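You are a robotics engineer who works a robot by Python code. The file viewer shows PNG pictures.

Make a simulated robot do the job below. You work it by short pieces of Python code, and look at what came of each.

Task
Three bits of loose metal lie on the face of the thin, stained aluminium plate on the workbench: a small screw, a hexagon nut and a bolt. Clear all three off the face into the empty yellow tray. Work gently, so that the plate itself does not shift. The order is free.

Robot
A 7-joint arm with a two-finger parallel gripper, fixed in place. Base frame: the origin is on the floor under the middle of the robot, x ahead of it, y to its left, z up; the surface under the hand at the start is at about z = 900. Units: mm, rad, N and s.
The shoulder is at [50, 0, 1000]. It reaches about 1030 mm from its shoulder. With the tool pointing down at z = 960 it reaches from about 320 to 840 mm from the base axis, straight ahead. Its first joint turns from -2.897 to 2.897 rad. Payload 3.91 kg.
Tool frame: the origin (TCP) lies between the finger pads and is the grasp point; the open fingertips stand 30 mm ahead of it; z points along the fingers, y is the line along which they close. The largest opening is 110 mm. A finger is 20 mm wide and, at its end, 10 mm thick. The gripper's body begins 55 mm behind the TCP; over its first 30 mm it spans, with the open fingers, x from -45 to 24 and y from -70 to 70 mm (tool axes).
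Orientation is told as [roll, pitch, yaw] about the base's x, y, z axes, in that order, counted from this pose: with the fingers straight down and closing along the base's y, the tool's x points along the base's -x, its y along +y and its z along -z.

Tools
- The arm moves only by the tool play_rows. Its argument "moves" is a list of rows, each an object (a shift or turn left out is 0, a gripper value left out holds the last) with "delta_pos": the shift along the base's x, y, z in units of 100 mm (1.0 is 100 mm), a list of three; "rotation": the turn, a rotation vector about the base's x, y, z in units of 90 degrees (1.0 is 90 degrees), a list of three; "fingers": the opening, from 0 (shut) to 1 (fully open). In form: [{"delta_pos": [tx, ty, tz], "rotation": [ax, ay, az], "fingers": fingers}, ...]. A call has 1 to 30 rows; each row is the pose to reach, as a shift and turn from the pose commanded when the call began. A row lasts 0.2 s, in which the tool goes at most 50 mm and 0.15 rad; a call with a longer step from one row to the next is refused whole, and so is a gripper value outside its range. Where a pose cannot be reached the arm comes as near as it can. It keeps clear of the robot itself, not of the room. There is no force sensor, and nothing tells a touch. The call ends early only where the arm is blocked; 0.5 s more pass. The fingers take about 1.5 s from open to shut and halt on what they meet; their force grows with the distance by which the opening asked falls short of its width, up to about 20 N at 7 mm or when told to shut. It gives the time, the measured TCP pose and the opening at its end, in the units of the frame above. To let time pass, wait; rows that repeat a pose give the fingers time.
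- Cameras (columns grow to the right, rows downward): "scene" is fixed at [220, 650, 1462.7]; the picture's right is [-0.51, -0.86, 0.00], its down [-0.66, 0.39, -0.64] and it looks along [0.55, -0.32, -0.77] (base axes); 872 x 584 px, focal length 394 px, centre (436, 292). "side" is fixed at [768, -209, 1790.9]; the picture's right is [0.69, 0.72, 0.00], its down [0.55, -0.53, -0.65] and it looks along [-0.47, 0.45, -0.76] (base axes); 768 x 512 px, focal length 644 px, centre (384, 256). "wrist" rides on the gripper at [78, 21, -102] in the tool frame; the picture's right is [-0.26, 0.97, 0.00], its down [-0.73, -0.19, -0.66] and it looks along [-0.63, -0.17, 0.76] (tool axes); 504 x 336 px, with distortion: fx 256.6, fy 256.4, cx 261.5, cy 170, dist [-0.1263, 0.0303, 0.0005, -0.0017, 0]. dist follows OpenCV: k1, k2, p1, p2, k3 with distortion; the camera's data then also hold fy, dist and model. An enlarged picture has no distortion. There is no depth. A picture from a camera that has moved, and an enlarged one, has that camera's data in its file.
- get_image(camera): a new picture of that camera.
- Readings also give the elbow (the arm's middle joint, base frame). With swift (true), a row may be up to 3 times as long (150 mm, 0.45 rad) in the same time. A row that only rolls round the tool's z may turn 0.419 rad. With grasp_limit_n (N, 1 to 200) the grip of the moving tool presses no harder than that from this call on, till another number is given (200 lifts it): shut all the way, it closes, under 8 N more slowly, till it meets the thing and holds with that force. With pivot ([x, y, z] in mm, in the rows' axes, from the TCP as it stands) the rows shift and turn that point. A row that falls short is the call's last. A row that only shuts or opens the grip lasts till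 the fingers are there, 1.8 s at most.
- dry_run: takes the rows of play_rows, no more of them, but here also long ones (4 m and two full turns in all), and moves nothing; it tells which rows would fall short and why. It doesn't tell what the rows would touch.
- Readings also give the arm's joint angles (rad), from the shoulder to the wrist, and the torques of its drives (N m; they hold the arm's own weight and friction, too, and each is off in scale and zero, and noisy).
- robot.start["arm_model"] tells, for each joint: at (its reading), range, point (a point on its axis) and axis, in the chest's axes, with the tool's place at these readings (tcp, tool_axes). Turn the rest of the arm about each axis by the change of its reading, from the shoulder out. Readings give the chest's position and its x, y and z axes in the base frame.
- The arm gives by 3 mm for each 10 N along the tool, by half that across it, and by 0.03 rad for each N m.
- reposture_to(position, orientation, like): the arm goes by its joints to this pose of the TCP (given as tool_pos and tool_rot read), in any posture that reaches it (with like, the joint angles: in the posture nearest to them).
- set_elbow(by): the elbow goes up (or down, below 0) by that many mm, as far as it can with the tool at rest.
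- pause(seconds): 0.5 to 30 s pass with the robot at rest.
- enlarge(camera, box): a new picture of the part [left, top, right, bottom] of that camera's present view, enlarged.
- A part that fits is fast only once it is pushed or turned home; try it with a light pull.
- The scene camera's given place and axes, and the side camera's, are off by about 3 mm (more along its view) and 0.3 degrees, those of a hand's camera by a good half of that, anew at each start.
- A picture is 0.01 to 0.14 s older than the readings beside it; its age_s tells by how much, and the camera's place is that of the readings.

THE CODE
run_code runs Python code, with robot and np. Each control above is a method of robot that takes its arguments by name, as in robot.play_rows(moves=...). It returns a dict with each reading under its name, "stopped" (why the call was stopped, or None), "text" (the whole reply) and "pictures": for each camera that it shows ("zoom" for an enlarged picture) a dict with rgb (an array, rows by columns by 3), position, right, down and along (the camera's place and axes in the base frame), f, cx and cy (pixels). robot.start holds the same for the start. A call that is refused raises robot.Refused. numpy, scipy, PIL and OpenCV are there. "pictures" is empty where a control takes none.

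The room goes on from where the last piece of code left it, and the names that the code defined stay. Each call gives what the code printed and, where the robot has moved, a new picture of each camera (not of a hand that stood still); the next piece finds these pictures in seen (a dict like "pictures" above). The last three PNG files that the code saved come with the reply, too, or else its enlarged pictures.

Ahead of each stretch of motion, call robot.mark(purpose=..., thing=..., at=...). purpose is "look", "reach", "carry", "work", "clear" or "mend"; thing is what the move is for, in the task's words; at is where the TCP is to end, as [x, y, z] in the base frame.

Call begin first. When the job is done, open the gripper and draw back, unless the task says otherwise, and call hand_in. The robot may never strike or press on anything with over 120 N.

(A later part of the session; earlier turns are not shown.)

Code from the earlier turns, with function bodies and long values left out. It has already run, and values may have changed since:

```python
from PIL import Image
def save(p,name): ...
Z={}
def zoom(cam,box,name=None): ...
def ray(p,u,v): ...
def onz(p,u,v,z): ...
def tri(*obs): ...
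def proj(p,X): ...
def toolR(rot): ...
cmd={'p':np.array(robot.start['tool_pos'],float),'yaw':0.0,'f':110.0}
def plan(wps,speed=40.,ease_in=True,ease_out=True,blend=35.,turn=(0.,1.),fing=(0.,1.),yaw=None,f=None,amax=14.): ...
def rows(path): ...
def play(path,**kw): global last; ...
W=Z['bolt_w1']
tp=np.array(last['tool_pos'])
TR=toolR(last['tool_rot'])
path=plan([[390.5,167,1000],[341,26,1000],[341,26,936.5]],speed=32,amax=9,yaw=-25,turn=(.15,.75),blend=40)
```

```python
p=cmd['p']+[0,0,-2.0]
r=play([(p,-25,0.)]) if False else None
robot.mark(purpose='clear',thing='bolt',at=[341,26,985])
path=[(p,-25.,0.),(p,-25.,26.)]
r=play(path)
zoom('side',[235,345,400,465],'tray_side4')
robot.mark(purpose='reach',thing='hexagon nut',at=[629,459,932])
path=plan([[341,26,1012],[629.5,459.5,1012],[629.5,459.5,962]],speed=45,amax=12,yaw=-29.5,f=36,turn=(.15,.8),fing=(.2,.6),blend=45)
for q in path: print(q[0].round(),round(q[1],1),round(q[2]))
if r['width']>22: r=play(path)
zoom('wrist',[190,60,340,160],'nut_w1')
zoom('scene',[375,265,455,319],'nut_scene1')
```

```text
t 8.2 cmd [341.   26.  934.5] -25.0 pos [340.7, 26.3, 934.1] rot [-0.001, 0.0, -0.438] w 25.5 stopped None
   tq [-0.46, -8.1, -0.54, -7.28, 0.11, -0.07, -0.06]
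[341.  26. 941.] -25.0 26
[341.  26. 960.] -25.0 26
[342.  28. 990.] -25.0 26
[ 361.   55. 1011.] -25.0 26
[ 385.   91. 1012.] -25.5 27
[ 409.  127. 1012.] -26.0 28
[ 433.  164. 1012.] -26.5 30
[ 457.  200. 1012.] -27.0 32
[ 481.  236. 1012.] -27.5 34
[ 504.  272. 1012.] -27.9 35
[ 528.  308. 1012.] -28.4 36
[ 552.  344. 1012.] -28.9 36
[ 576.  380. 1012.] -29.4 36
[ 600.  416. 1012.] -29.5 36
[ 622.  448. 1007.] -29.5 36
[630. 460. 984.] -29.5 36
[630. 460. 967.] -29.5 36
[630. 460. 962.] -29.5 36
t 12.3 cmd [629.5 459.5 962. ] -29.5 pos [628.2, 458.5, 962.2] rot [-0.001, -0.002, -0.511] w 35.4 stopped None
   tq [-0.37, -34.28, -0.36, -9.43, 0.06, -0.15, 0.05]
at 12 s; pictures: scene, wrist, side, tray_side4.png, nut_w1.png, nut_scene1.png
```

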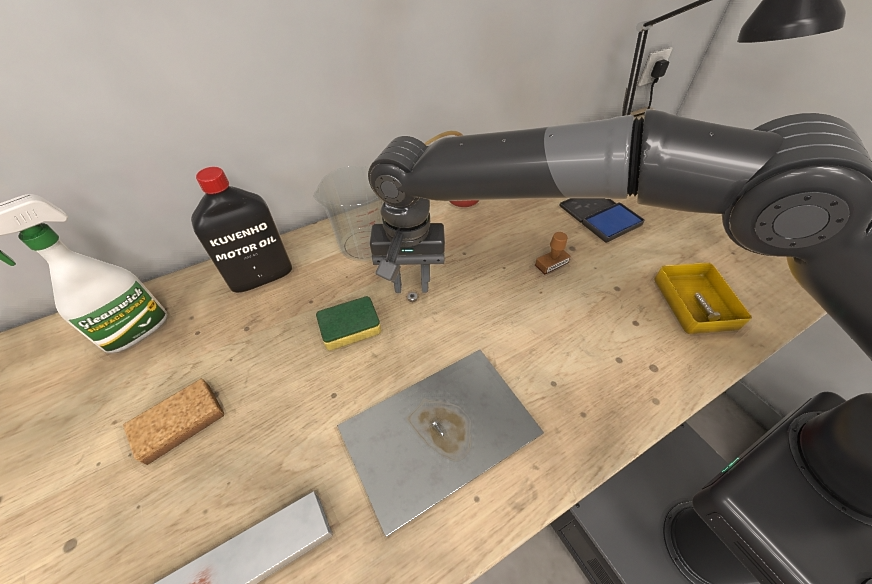

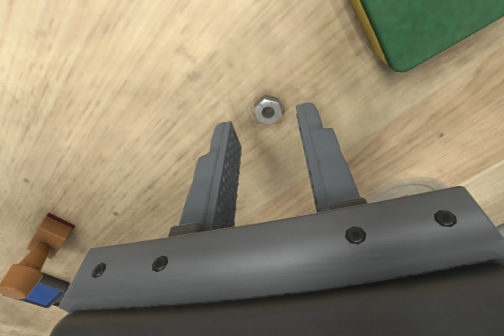

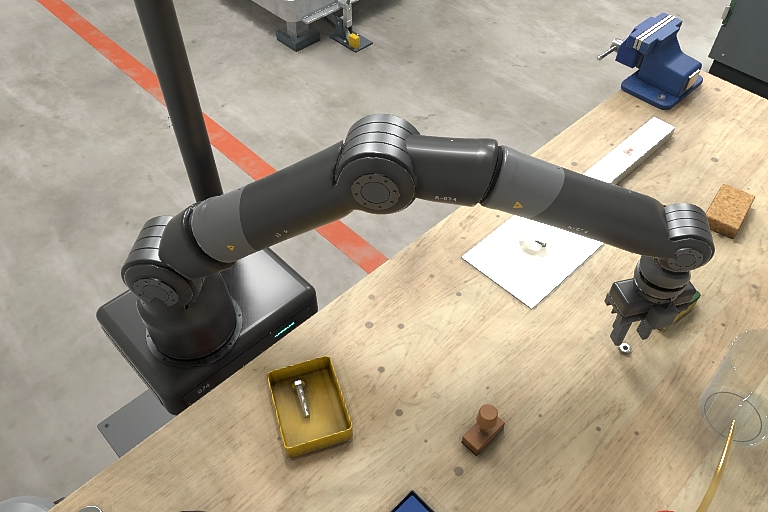

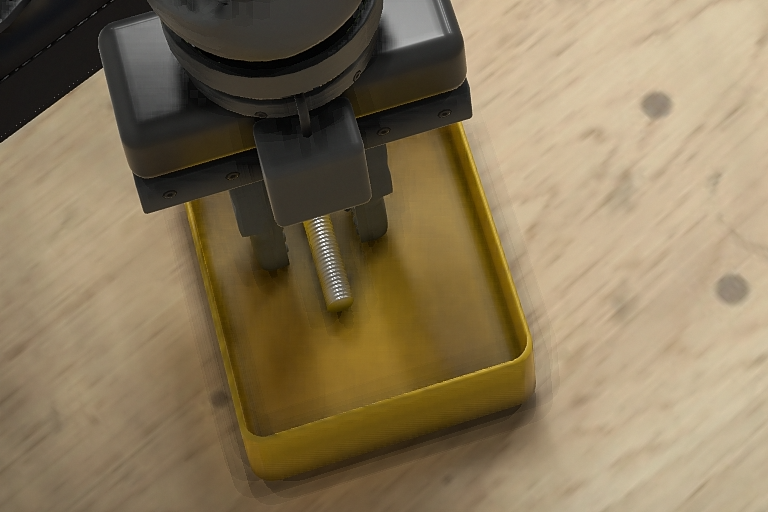

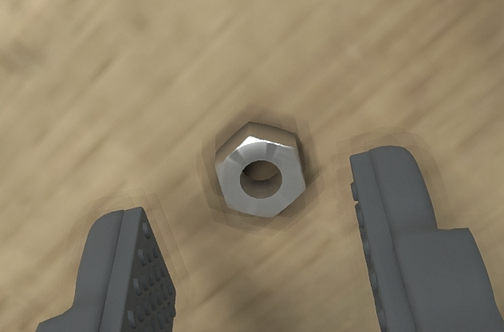

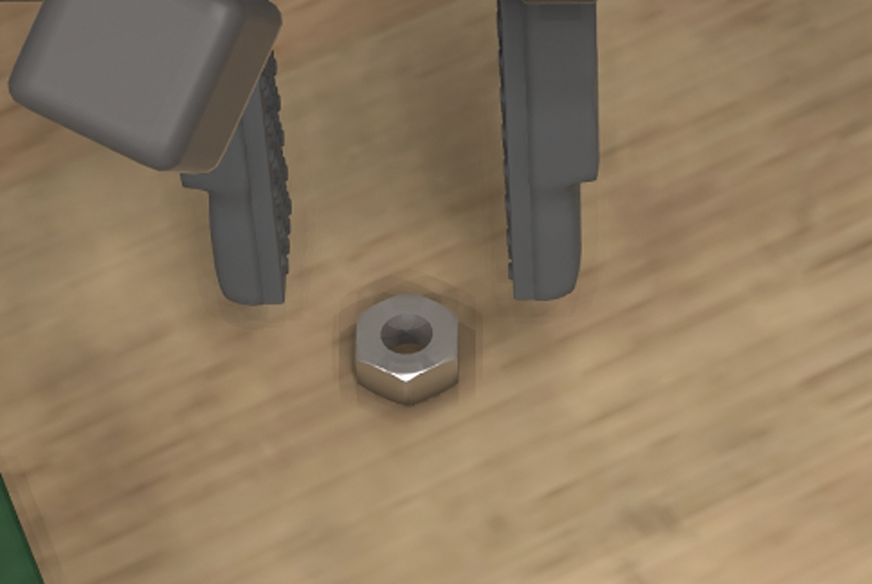

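```python
tp=np.array(last['tool_pos']);TR=toolR(last['tool_rot'])
W=Z['nut_w1'];S1=Z['nut_scene1']
for sy in(-19,19):
    X=tp+TR@np.array([10,sy,30]); print(X.round(1),proj(W,X).round(),proj(S1,X).round())
mw=proj(W,tp+TR@np.array([10,-19,30]))/2+proj(W,tp+TR@np.array([10,19,30]))/2
ms=proj(S1,tp+TR@np.array([10,-19,30]))/2+proj(S1,tp+TR@np.array([10,19,30]))/2
dw=np.array([(141+350)/2,(207+155)/2])-mw; ds=np.array([(285+514)/2,301.5])-ms
print(dw,ds)
print('wrist',onz(W,*(np.array([260.5,180])-dw),908).round(1),onz(W,260.5,180,908).round(1))
print('scene',onz(S1,*(np.array([406.5,333])-ds),908).round(1),onz(S1,406.5,333,908).round(1))
```

```text
[610.2 446.8 932.2] [125. 195.] [523. 284.]
[628.8 479.9 932.2] [329. 145.] [288. 288.]
[18.50826411 10.67003341] [-5.71700841 15.81039437]
wrist [630.6 456.9 908. ] [635.1 458.  908. ]
scene [631.  457.1 908. ] [628.5 459.6 908. ]
at 12 s; pictures: none, as the robot has not moved
```

```python
path=plan([[631.2,458.2,932.5]],speed=14,amax=8)
path.append((path[-1][0],path[-1][1],0.))
r=play(path)
zoom('wrist',[190,70,340,170],'nut_w2')
zoom('scene',[375,265,455,319],'nut_scene2')
zoom('side',[585,310,675,370],'nut_side2')
```

```text
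t 14.2 cmd [631.2 458.2 932.5] -29.5 pos [629.9, 457.9, 932.6] rot [-0.001, -0.002, -0.511] w 15.8 stopped None
   tq [-0.17, -34.64, -0.53, -10.13, 0.02, -0.05, 0.03]
at 14 s; pictures: scene, wrist, side, nut_w2.png, nut_scene2.png, nut_side2.png
```

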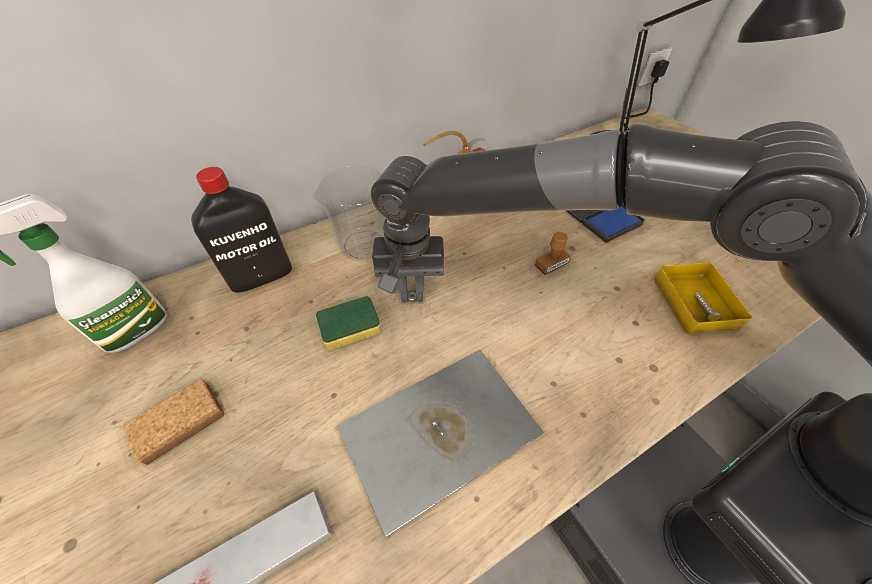

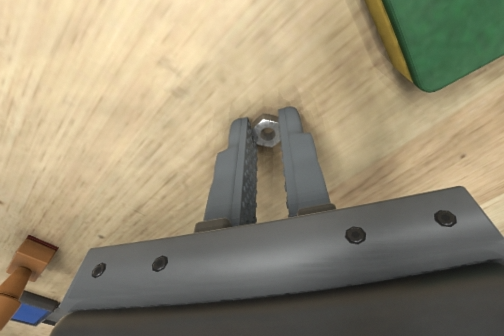

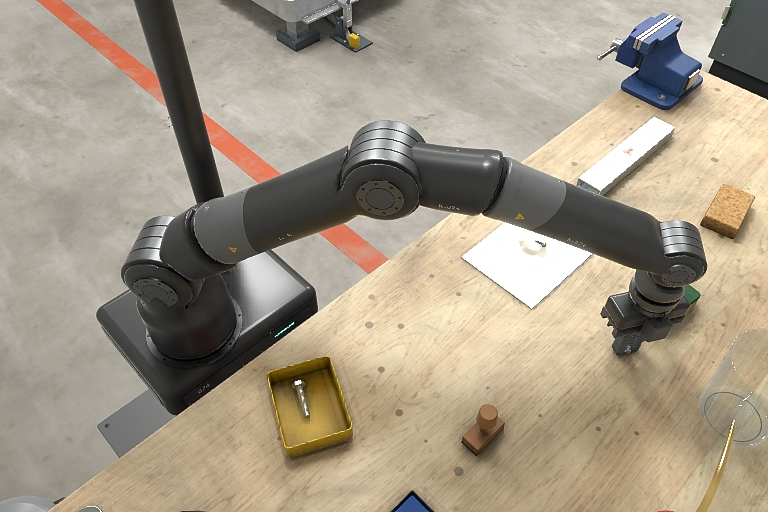

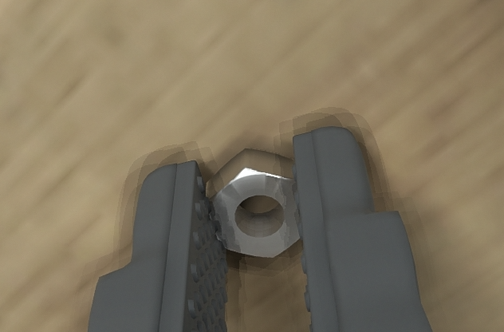

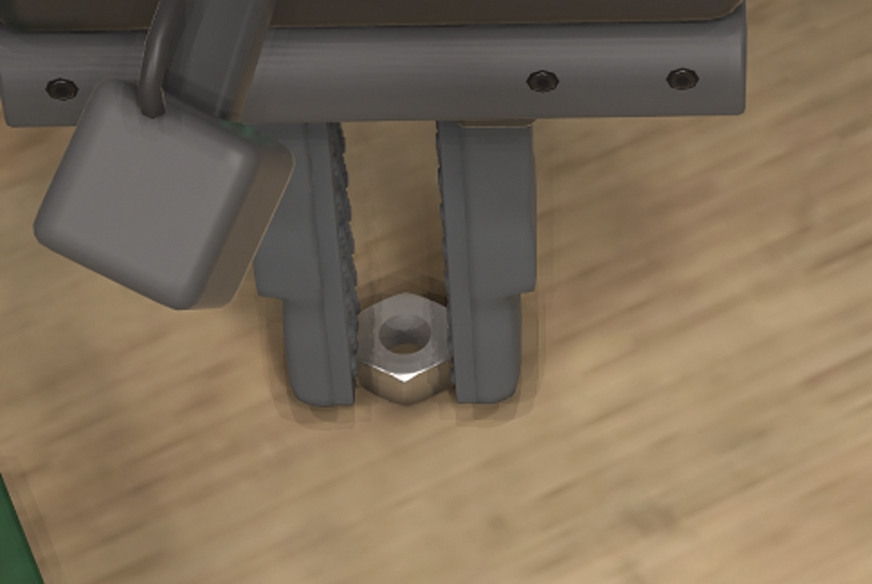

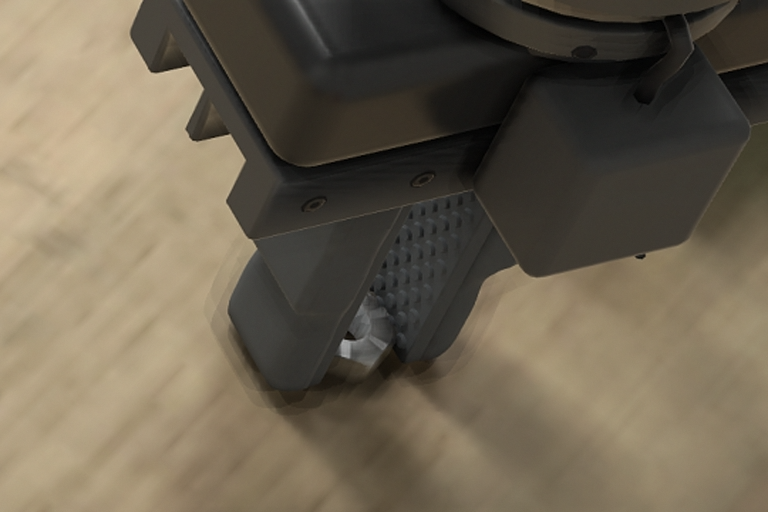

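```python
robot.mark(purpose='carry',thing='hexagon nut',at=[394,0,935])
path=plan([[631.2,458.2,1015],[394.5,0.5,1015],[394.5,0.5,935]],speed=42,amax=10,yaw=-25.5,turn=(.15,.8),blend=45)
for q in path: print(q[0].round(),round(q[1],1),round(q[2]))
r=play(path)
zoom('wrist',[140,30,380,190],'nut_w3')
zoom('side',[235,345,400,465],'tray_side5')
zoom('side',[505,280,555,313],'plate_corner')
```

```text
[631. 458. 938.] -29.5 0
[631. 458. 954.] -29.5 0
[631. 458. 979.] -29.5 0
[ 624.  444. 1008.] -29.5 0
[ 606.  409. 1015.] -29.3 0
[ 587.  372. 1015.] -28.9 0
[ 568.  336. 1015.] -28.5 0
[ 549.  300. 1015.] -28.1 0
[ 531.  264. 1015.] -27.7 0
[ 512.  228. 1015.] -27.3 0
[ 493.  192. 1015.] -26.9 0
[ 475.  155. 1015.] -26.5 0
[ 456.  119. 1015.] -26.2 0
[ 437.   83. 1015.] -25.8 0
[ 419.   47. 1015.] -25.5 0
[ 401.   12. 1007.] -25.5 0
[395.   1. 977.] -25.5 0
[394.   0. 953.] -25.5 0
[394.   0. 939.] -25.5 0
[394.   0. 935.] -25.5 0
t 18.5 cmd [3.945e+02 5.000e-01 9.350e+02] -25.5 pos [394.0, 2.1, 936.6] rot [0.001, -0.001, -0.447] w 15.8 stopped None
   tq [-0.09, -8.41, -1.0, -6.65, -0.14, -0.72, 0.0]
at 19 s; pictures: scene, wrist, side, nut_w3.png, tray_side5.png, plate_corner.png
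```

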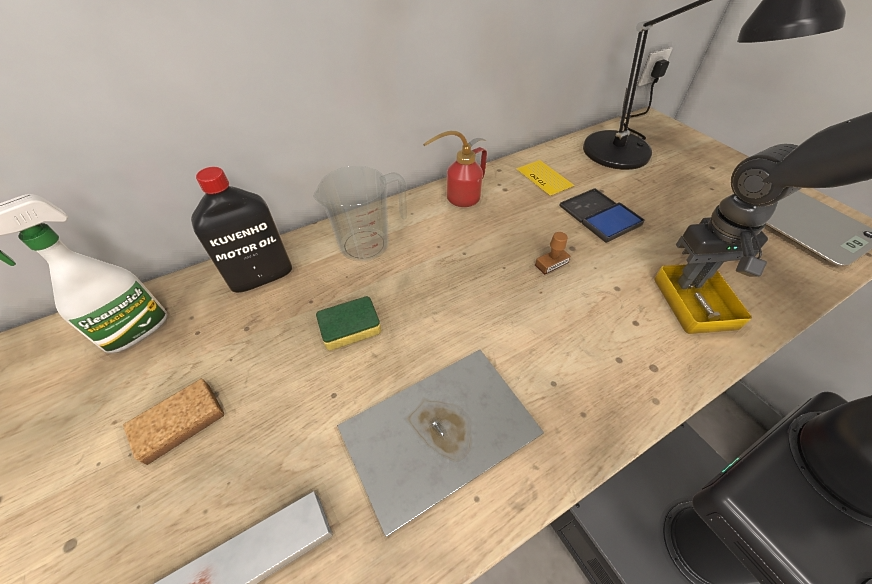

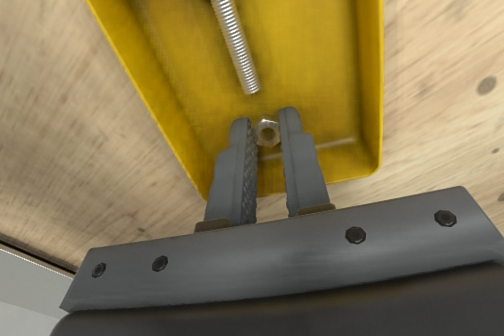

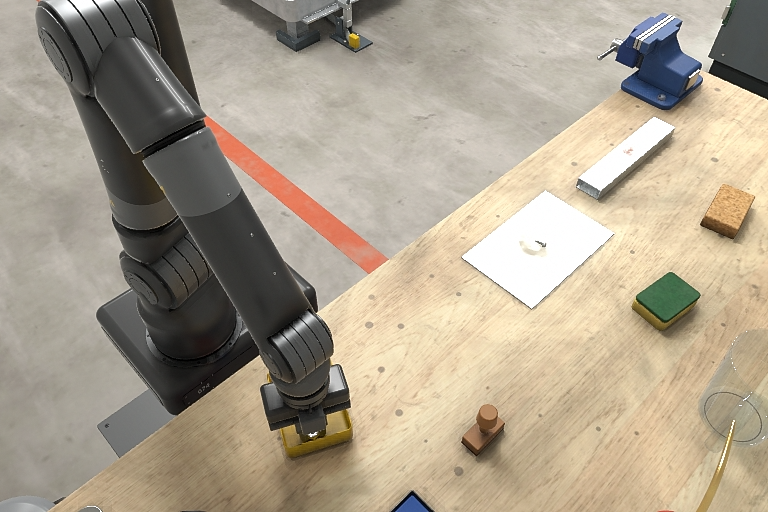

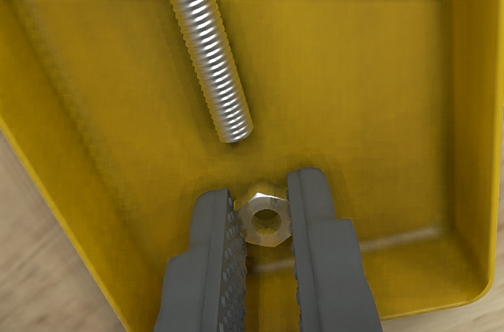

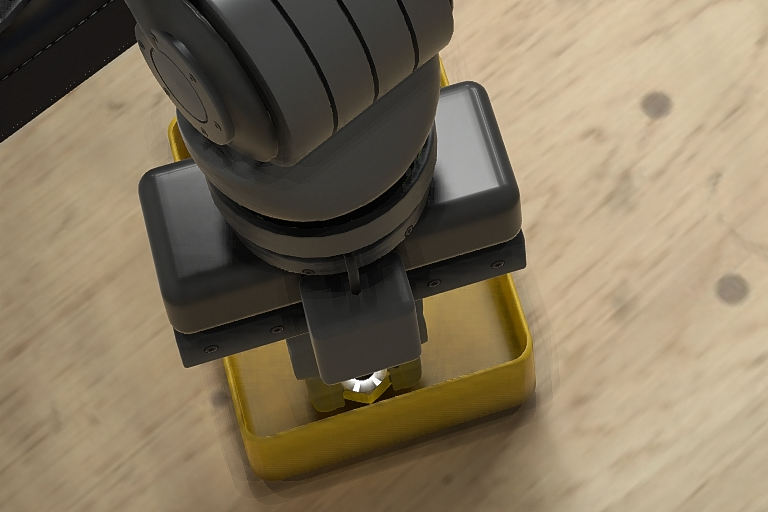

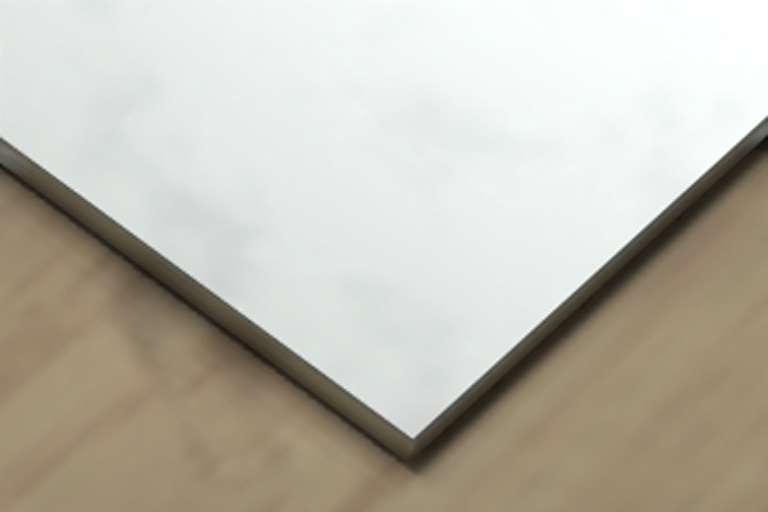

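```python
np.set_printoptions(suppress=True)
P=Z['plate_corner'];X=onz(P,413,439,904);print(X,proj(P,X-[0,0,4]),proj(P,X-[0,0,3]))
robot.mark(purpose='clear',thing='hexagon nut',at=[394,0,985])
r=play([(cmd['p'].copy(),cmd['yaw'],28.)])
robot.mark(purpose='reach',thing='small screw',at=[398,542,935])
path=plan([[394.5,0.5,1012],[399,542,1012],[399,542,960]],speed=45,amax=11,yaw=3.5,f=28,turn=(.15,.8),blend=45)
if r['width']>24: r=play(path)
zoom('wrist',[210,75,330,155],'screw_w1')
zoom('scene',[395,390,485,450],'screw_scene1')
zoom('side',[500,210,580,263],'screw_side1')
```

```text
[477.41122316 416.41816335 904.        ] [406.96372961 460.22200895] [408.53702449 454.91357822]
t 19.5 cmd [394.5   0.5 935. ] -25.5 pos [394.1, 0.7, 933.8] rot [0.001, -0.001, -0.449] w 27.7 stopped None
   tq [-0.42, -11.99, -0.6, -7.24, 0.04, -0.1, 0.03]
t 23.8 cmd [399. 542. 960.] 3.5 pos [397.4, 542.6, 959.8] rot [-0.001, -0.006, 0.056] w 27.7 stopped None
   tq [-0.1, -29.6, 0.92, -9.13, 0.07, -0.1, -0.04]
at 24 s; pictures: scene, wrist, side, screw_w1.png, screw_scene1.png, screw_side1.png
```

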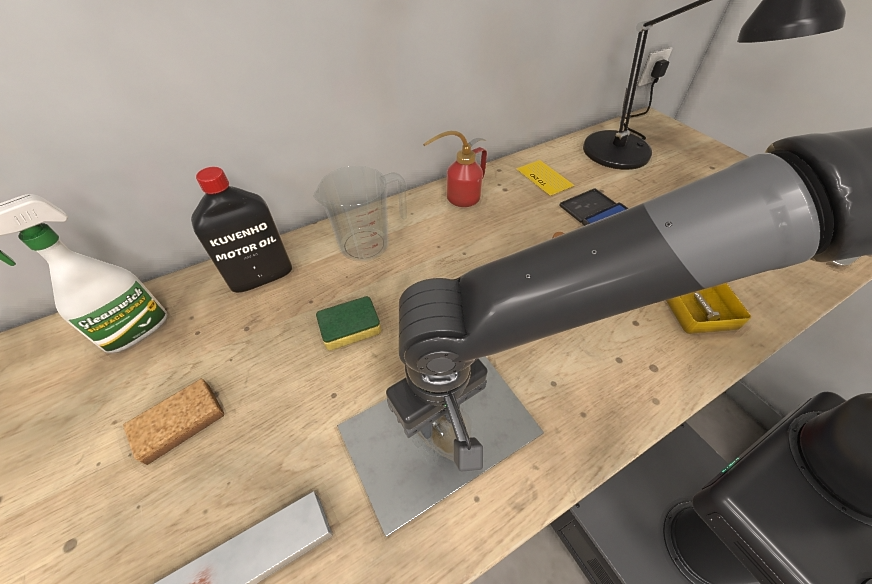

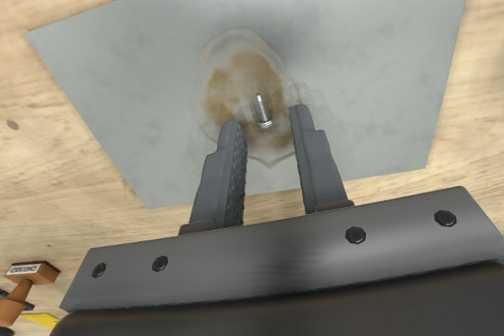

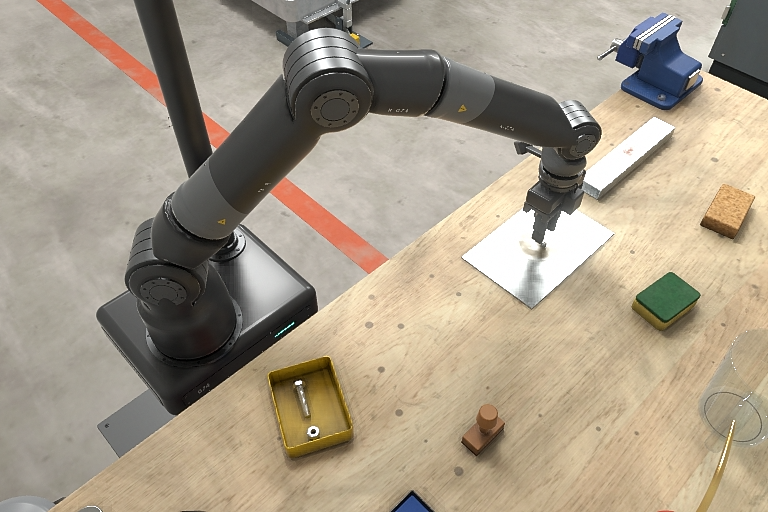

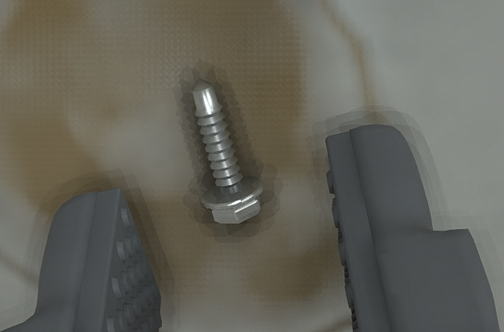

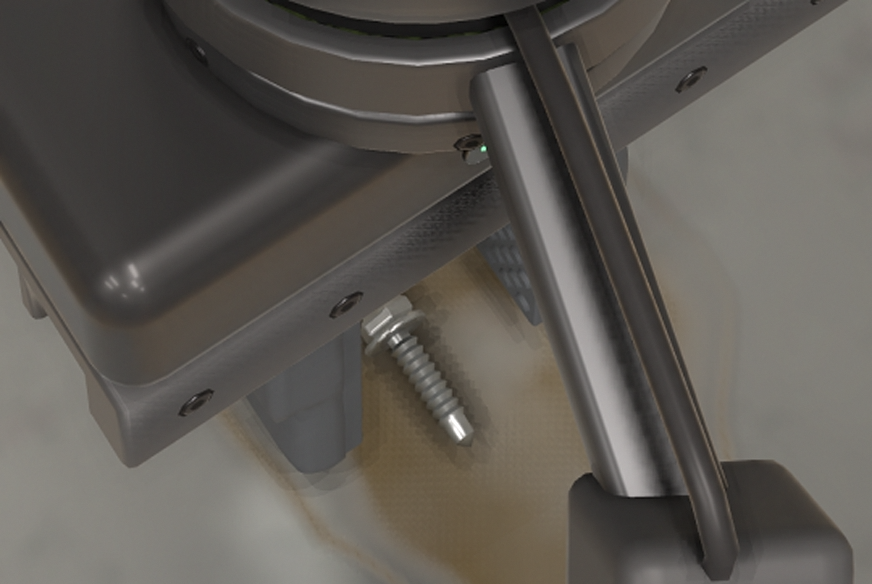

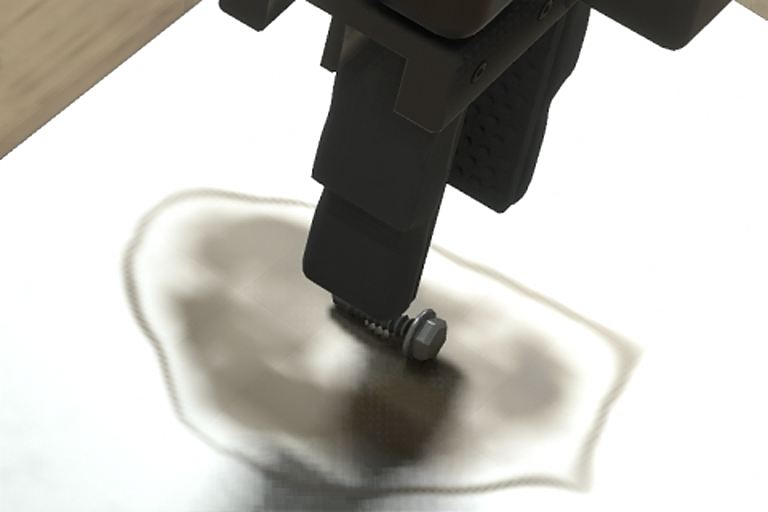

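```python
tp=np.array(last['tool_pos']);TR=toolR(last['tool_rot'])
W=Z['screw_w1'];S1=Z['screw_scene1'];D=Z['screw_side1']
h=last['width']/2+1
def off(p,sx,a,b):
    pa=proj(p,tp+TR@np.array([sx,-h,30]));pb=proj(p,tp+TR@np.array([sx,h,30]))
    print(np.array(a)-pa,np.array(b)-pb)
    return (np.array(a)-pa+np.array(b)-pb)/2
dw=off(W,10,(120,189),(326,137));ds=off(S1,10,(538,324),(361,447));dd=off(D,-10,(417,301),(501,212))
print('tip',tri((W,*(np.array([203,81])-dw)),(S1,*(np.array([470,444])-ds))))
print('washer',tri((W,*(np.array([232,197])-dw)),(S1,*(np.array([393,335])-ds)),(D,*(np.array([419,335])-dd))))
print('washer wrist',onz(W,*(np.array([232,197])-dw),909).round(1),'tip',onz(W,*(np.array([203,81])-dw),906).round(1))
print('washer L/R',onz(W,*(np.array([200,204])-dw),909).round(1),onz(W,*(np.array([264,190])-dw),909).round(1))
print('raw tip',tri((W,203,81),(S1,470,444)))
zoom('wrist',[10,10,100,70],'pc1');zoom('wrist',[380,130,470,190],'pc2')
```

```text
[17.05605793 15.75513369] [20.28615771 13.05446964]
[-3.11310537 12.45336327] [-5.70872776 19.5153372 ]
[ 11.1659607  -10.19085159] [  6.34568025 -13.64851427]
tip (array([387.1, 538.7, 902.3]), [0.3, 0.3])
washer (array([405.3, 540.5, 907.7]), [0.6, 0.6, 0.0])
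washer wrist [404.8 540.  909. ] tip [385.3 539.4 906. ]
washer L/R [405.  534.5 909. ] [404.6 545.5 909. ]
raw tip (array([378.9, 544.4, 926. ]), [0.6, 0.6])
at 24 s; pictures: pc1.png, pc2.png
```

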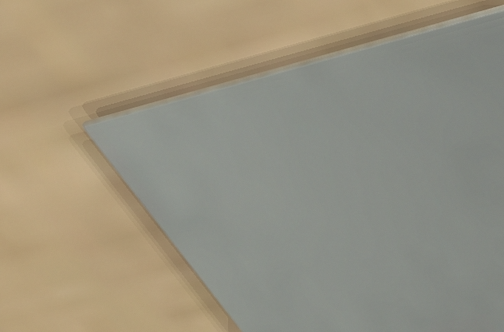

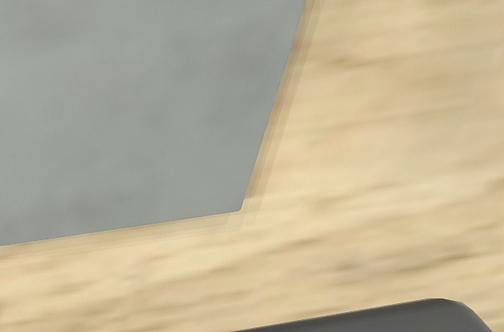

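```python
path=plan([[400.2,539.8,948],[400.2,539.8,935.2]],speed=9,amax=5,blend=6,yaw=3.0)
path.append((path[-1][0],path[-1][1],0.))
r=play(path,grasp_limit_n=10)
zoom('wrist',[210,85,330,165],'screw_w2')
zoom('scene',[395,390,485,450],'screw_scene2')
zoom('side',[500,210,580,263],'screw_side2')
```

```text
t 26.3 cmd [400.2 539.8 935.2] 3.0 pos [399.7, 539.7, 935.1] rot [0.0, -0.005, 0.049] w 9.3 stopped None
   tq [-0.71, -28.46, 0.67, -9.18, 0.01, -0.04, 0.04]
at 26 s; pictures: scene, wrist, side, screw_w2.png, screw_scene2.png, screw_side2.png
```

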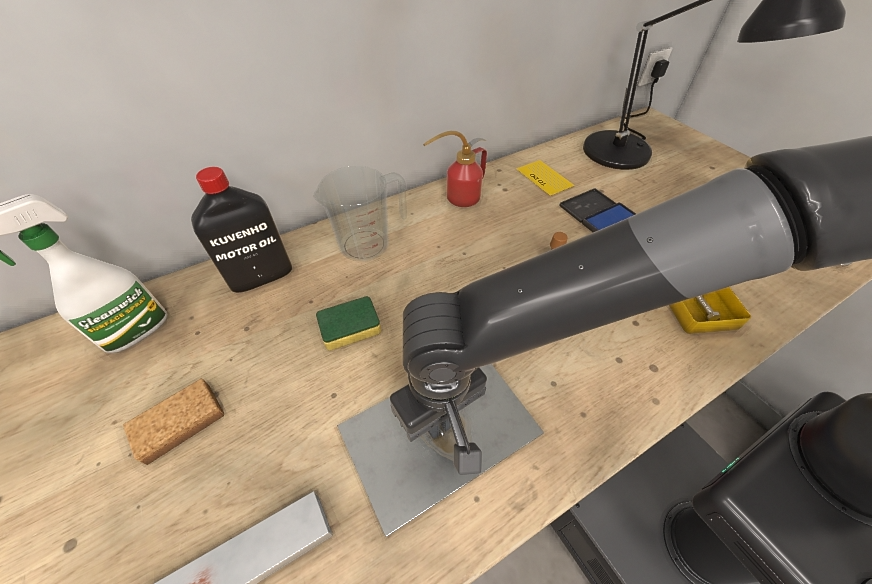

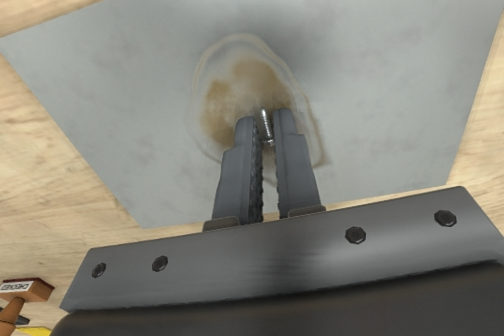

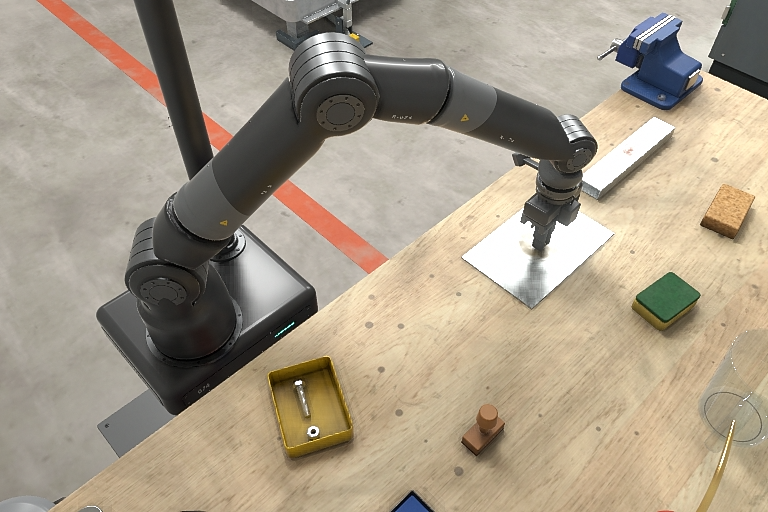

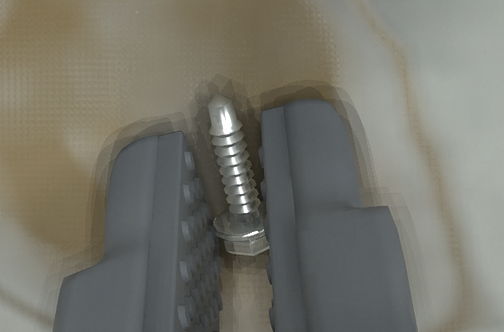

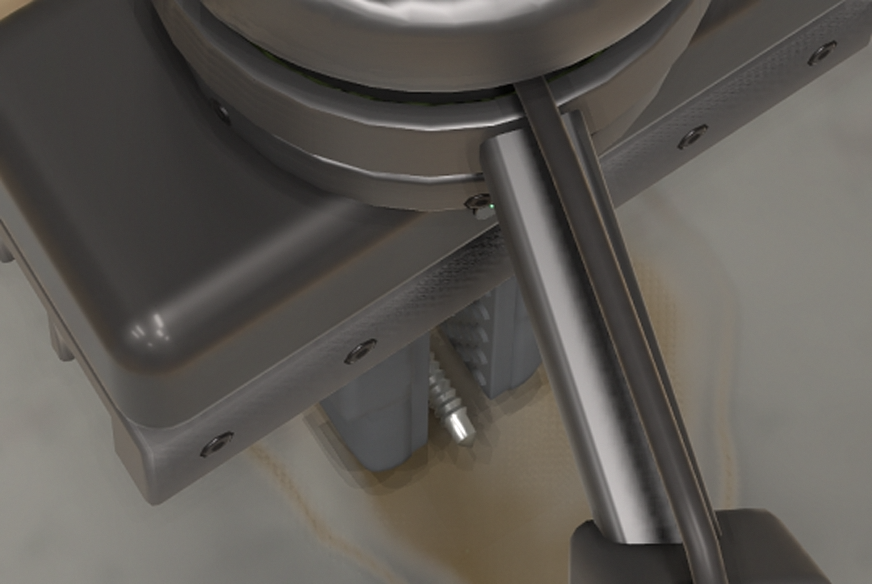

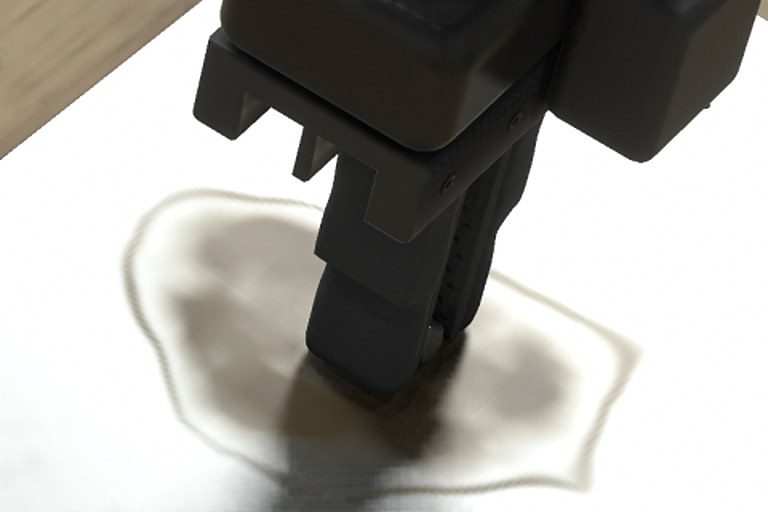

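```python
T=zoom('side',[235,345,400,465],'tray_side6')
from PIL import ImageDraw
im=Image.open('tray_side6.png');dr=ImageDraw.Draw(im)
u=np.array([.902,-.431,0]);v=np.array([.431,.902,0]);C=np.array([383.,33.,903.])
for hv,z in((20,903),(26,935)):
    q=[tuple(proj(T,C*[1,1,0]+[0,0,z]+a_*10*u+b_*hv*v)+[7,-10]) for a_,b_ in((1,1),(1,-1),(-1,-1),(-1,1),(1,1))]
    dr.line(q,fill=(255,0,0) if z==903 else (0,0,255))
im.save('tray_side6.png')
```

```text
at 26 s; pictures: tray_side6.png
```

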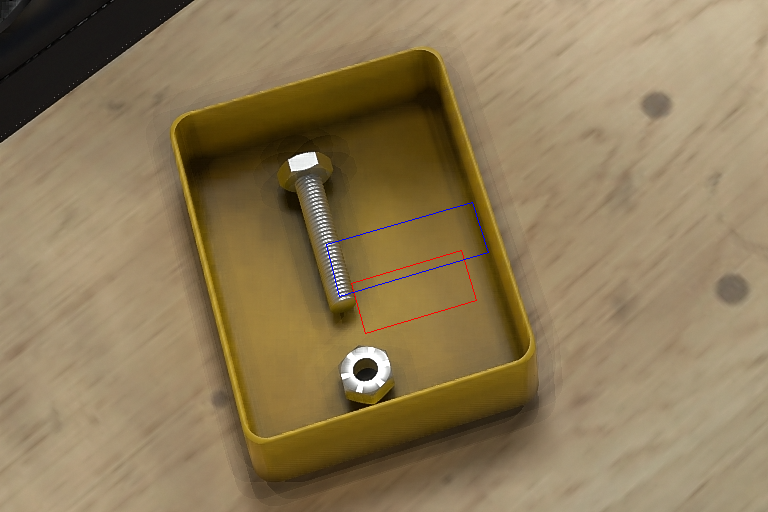

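```python
robot.mark(purpose='carry',thing='small screw',at=[386,31,935])
path=plan([[400.2,539.8,1010],[386.5,31,1010],[386.5,31,934.8]],speed=38,amax=8,yaw=-25.5,turn=(.15,.8),blend=42)
print(len(path))
r=play(path)
zoom('wrist',[170,50,380,190],'screw_w3')
zoom('side',[235,345,400,465],'tray_side7')
zoom('scene',[330,340,550,540],'plate_scene_end')
```

```text
22
t 31.0 cmd [386.5  31.  934.8] -25.5 pos [384.7, 31.2, 936.4] rot [0.0, -0.002, -0.447] w 9.3 stopped None
   tq [-0.34, -11.81, -0.4, -7.2, -0.12, 0.16, 0.07]
at 31 s; pictures: scene, wrist, side, screw_w3.png, tray_side7.png, plate_scene_end.png
```

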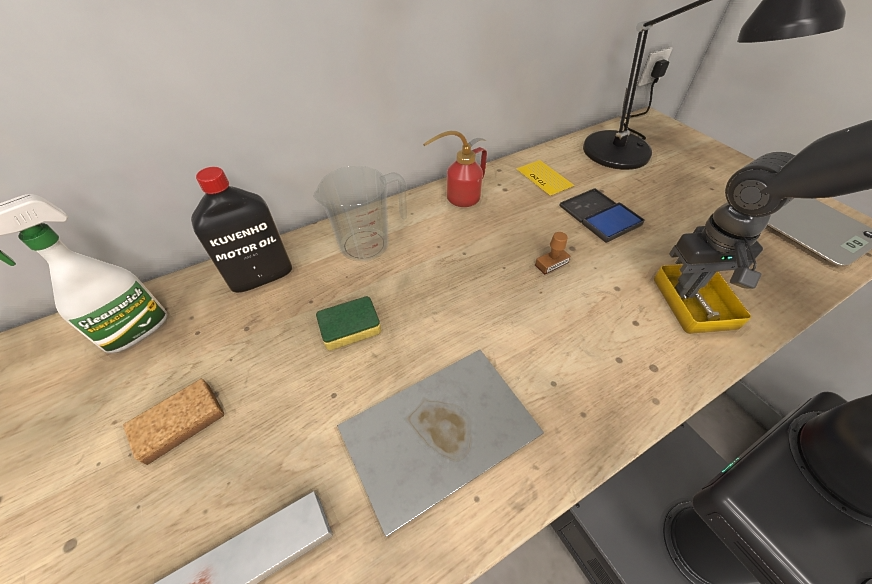

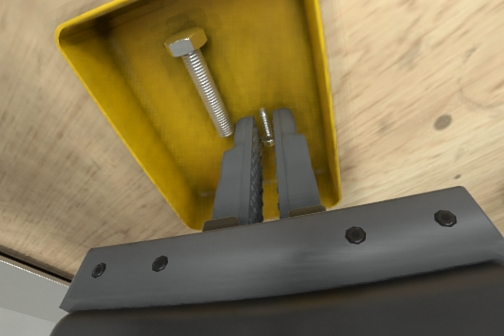

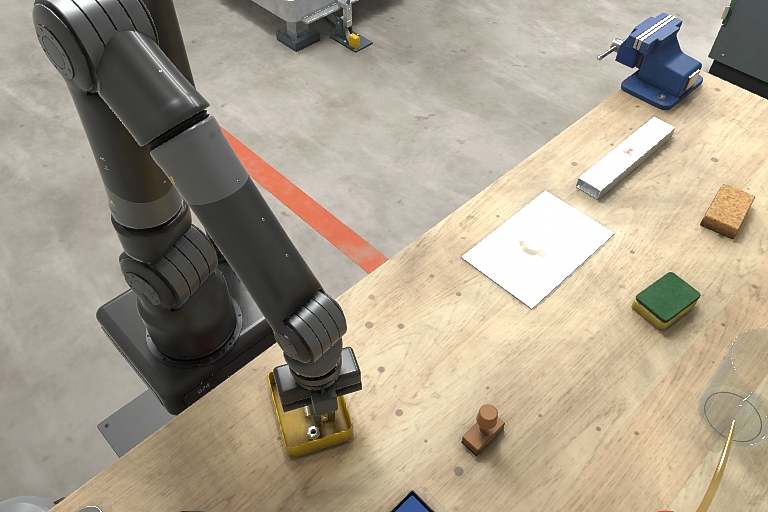

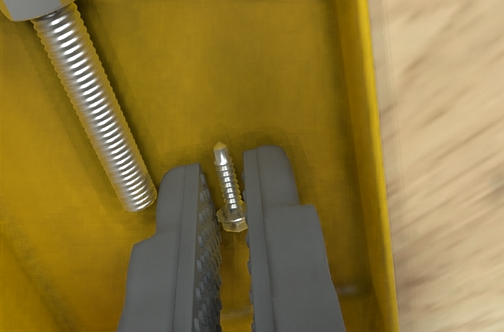

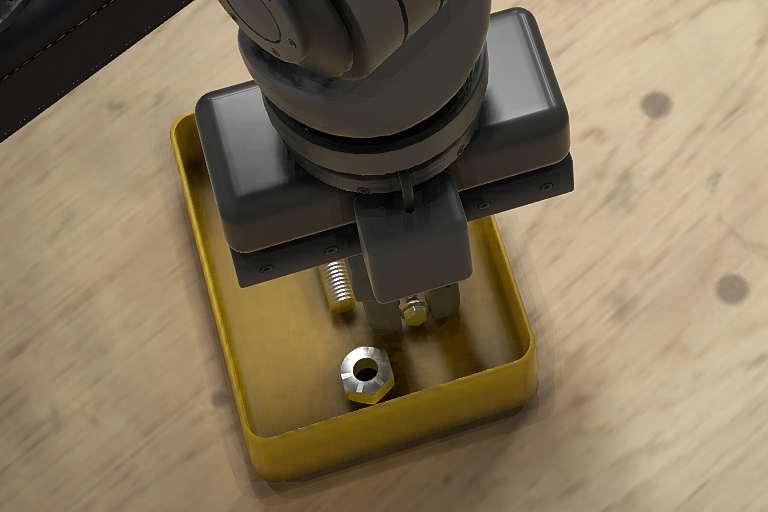

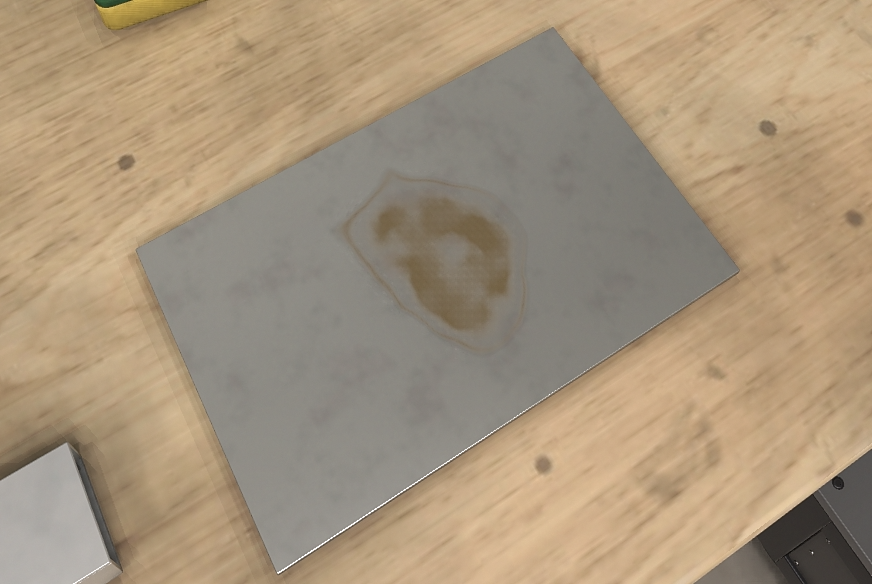

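```python
robot.mark(purpose='clear',thing='small screw',at=[386,31,1080])
r=play([(cmd['p'].copy(),cmd['yaw'],17.)])
path=plan([[386.5,31,1080]],speed=28,amax=7,f=110,fing=(.35,.9))
if r['width']>14: r=play(path)
zoom('scene',[630,245,780,345],'tray_scene_end')
zoom('wrist',[150,0,350,133],'tray_w_end')
E=zoom('side',[455,180,625,315],'plate_side_end')
import cv2
for k,(a_,b_) in {'side':(Z['plate_side'],E),'scene':(Z['plate_scene'],Z['plate_scene_end'])}.items():
    ga=cv2.cvtColor(np.asarray(a_['rgb']).astype(np.uint8),cv2.COLOR_RGB2GRAY);gb=cv2.cvtColor(np.asarray(b_['rgb']).astype(np.uint8),cv2.COLOR_RGB2GRAY)
    pts=np.float32([(354,487),(86,293),(405,41),(666,203)] if k=='side' else [(554,28),(739,269),(279,573),(137,249)])
    q,st,_=cv2.calcOpticalFlowPyrLK(ga,gb,pts,None,winSize=(15,15),maxLevel=0);print(k,(q-pts).round(2).tolist())
```

```text
t 31.7 cmd [386.5  31.  934.8] -25.5 pos [384.6, 31.2, 936.3] rot [0.0, -0.002, -0.447] w 17.5 stopped None
   tq [-0.53, -11.49, -0.52, -7.55, 0.06, -0.01, 0.01]
t 34.1 cmd [ 386.5   31.  1080. ] -25.5 pos [384.6, 31.3, 1081.1] rot [-0.005, -0.001, -0.446] w 110.0 stopped None
   tq [-0.71, -7.94, 0.01, -9.88, 0.06, 0.01, 0.0]
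side [[0.009999999776482582, -0.0], [-0.0, -0.009999999776482582], [-0.0, -0.0], [-0.0, 0.0]]
scene [[0.009999999776482582, -0.019999999552965164], [0.10000000149011612, -0.09000000357627869], [0.009999999776482582, -0.0], [0.05000000074505806, 0.05000000074505806]]
at 34 s; pictures: scene, wrist, side, tray_scene_end.png, tray_w_end.png, plate_side_end.png
```

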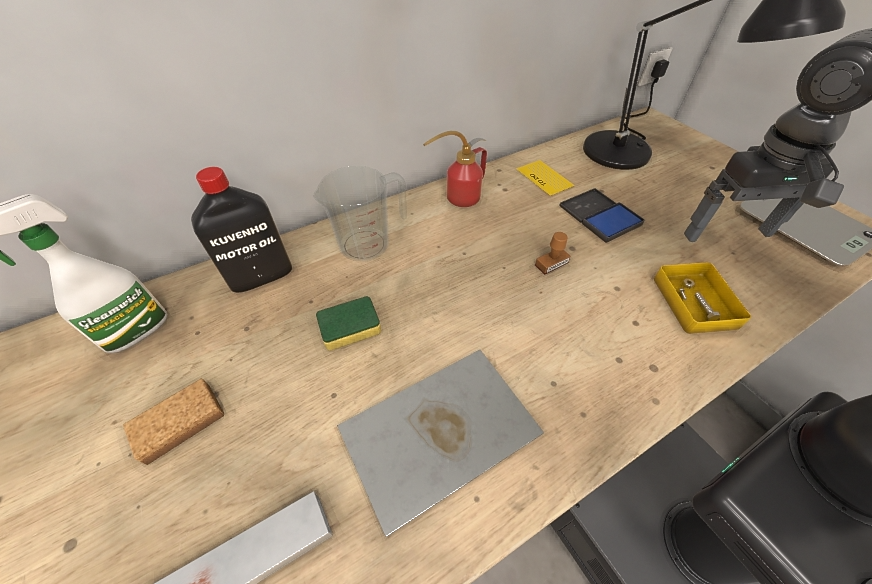

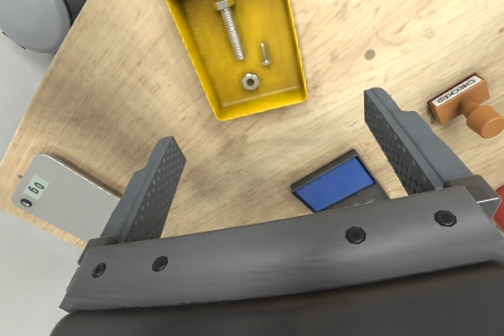

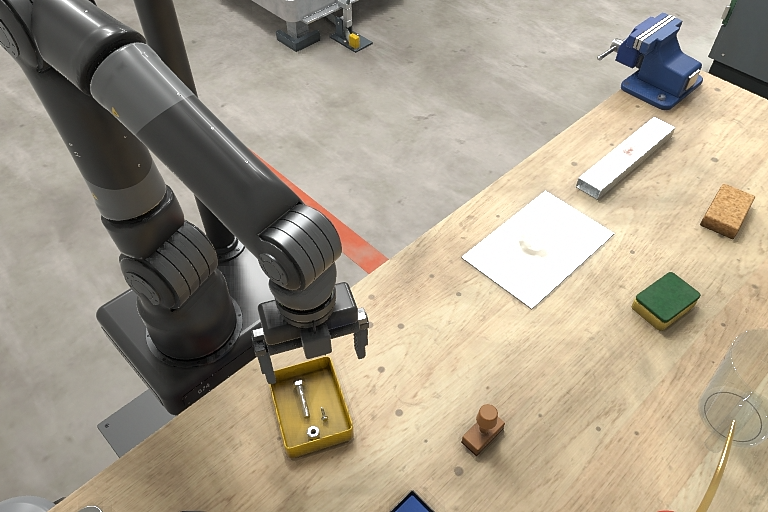

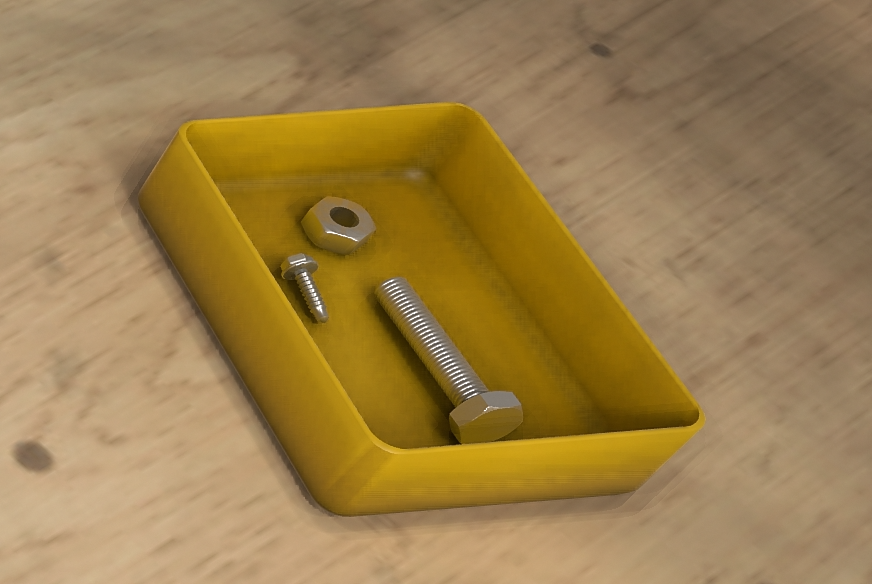

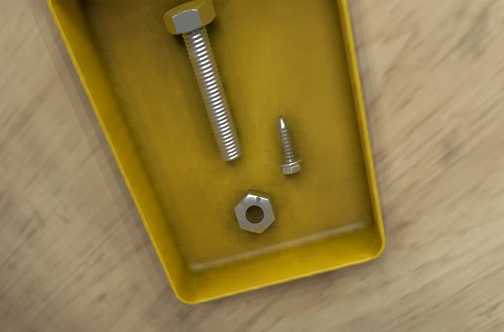

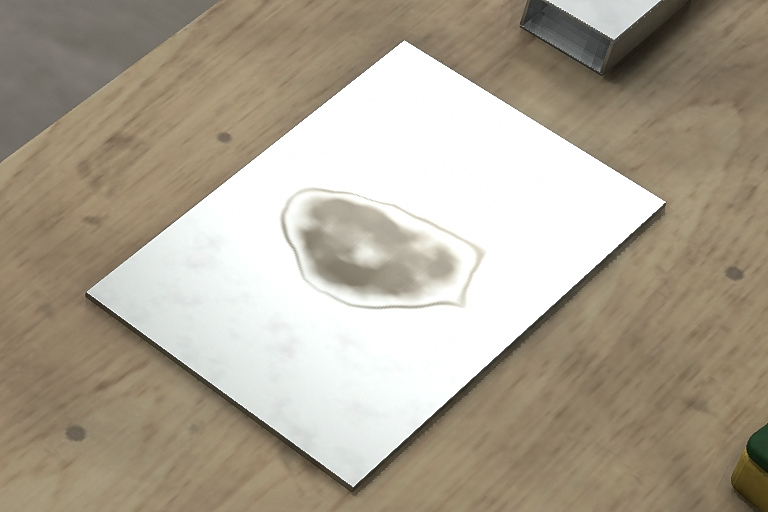

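Request:
hand_in()

```text
Handed in.
```

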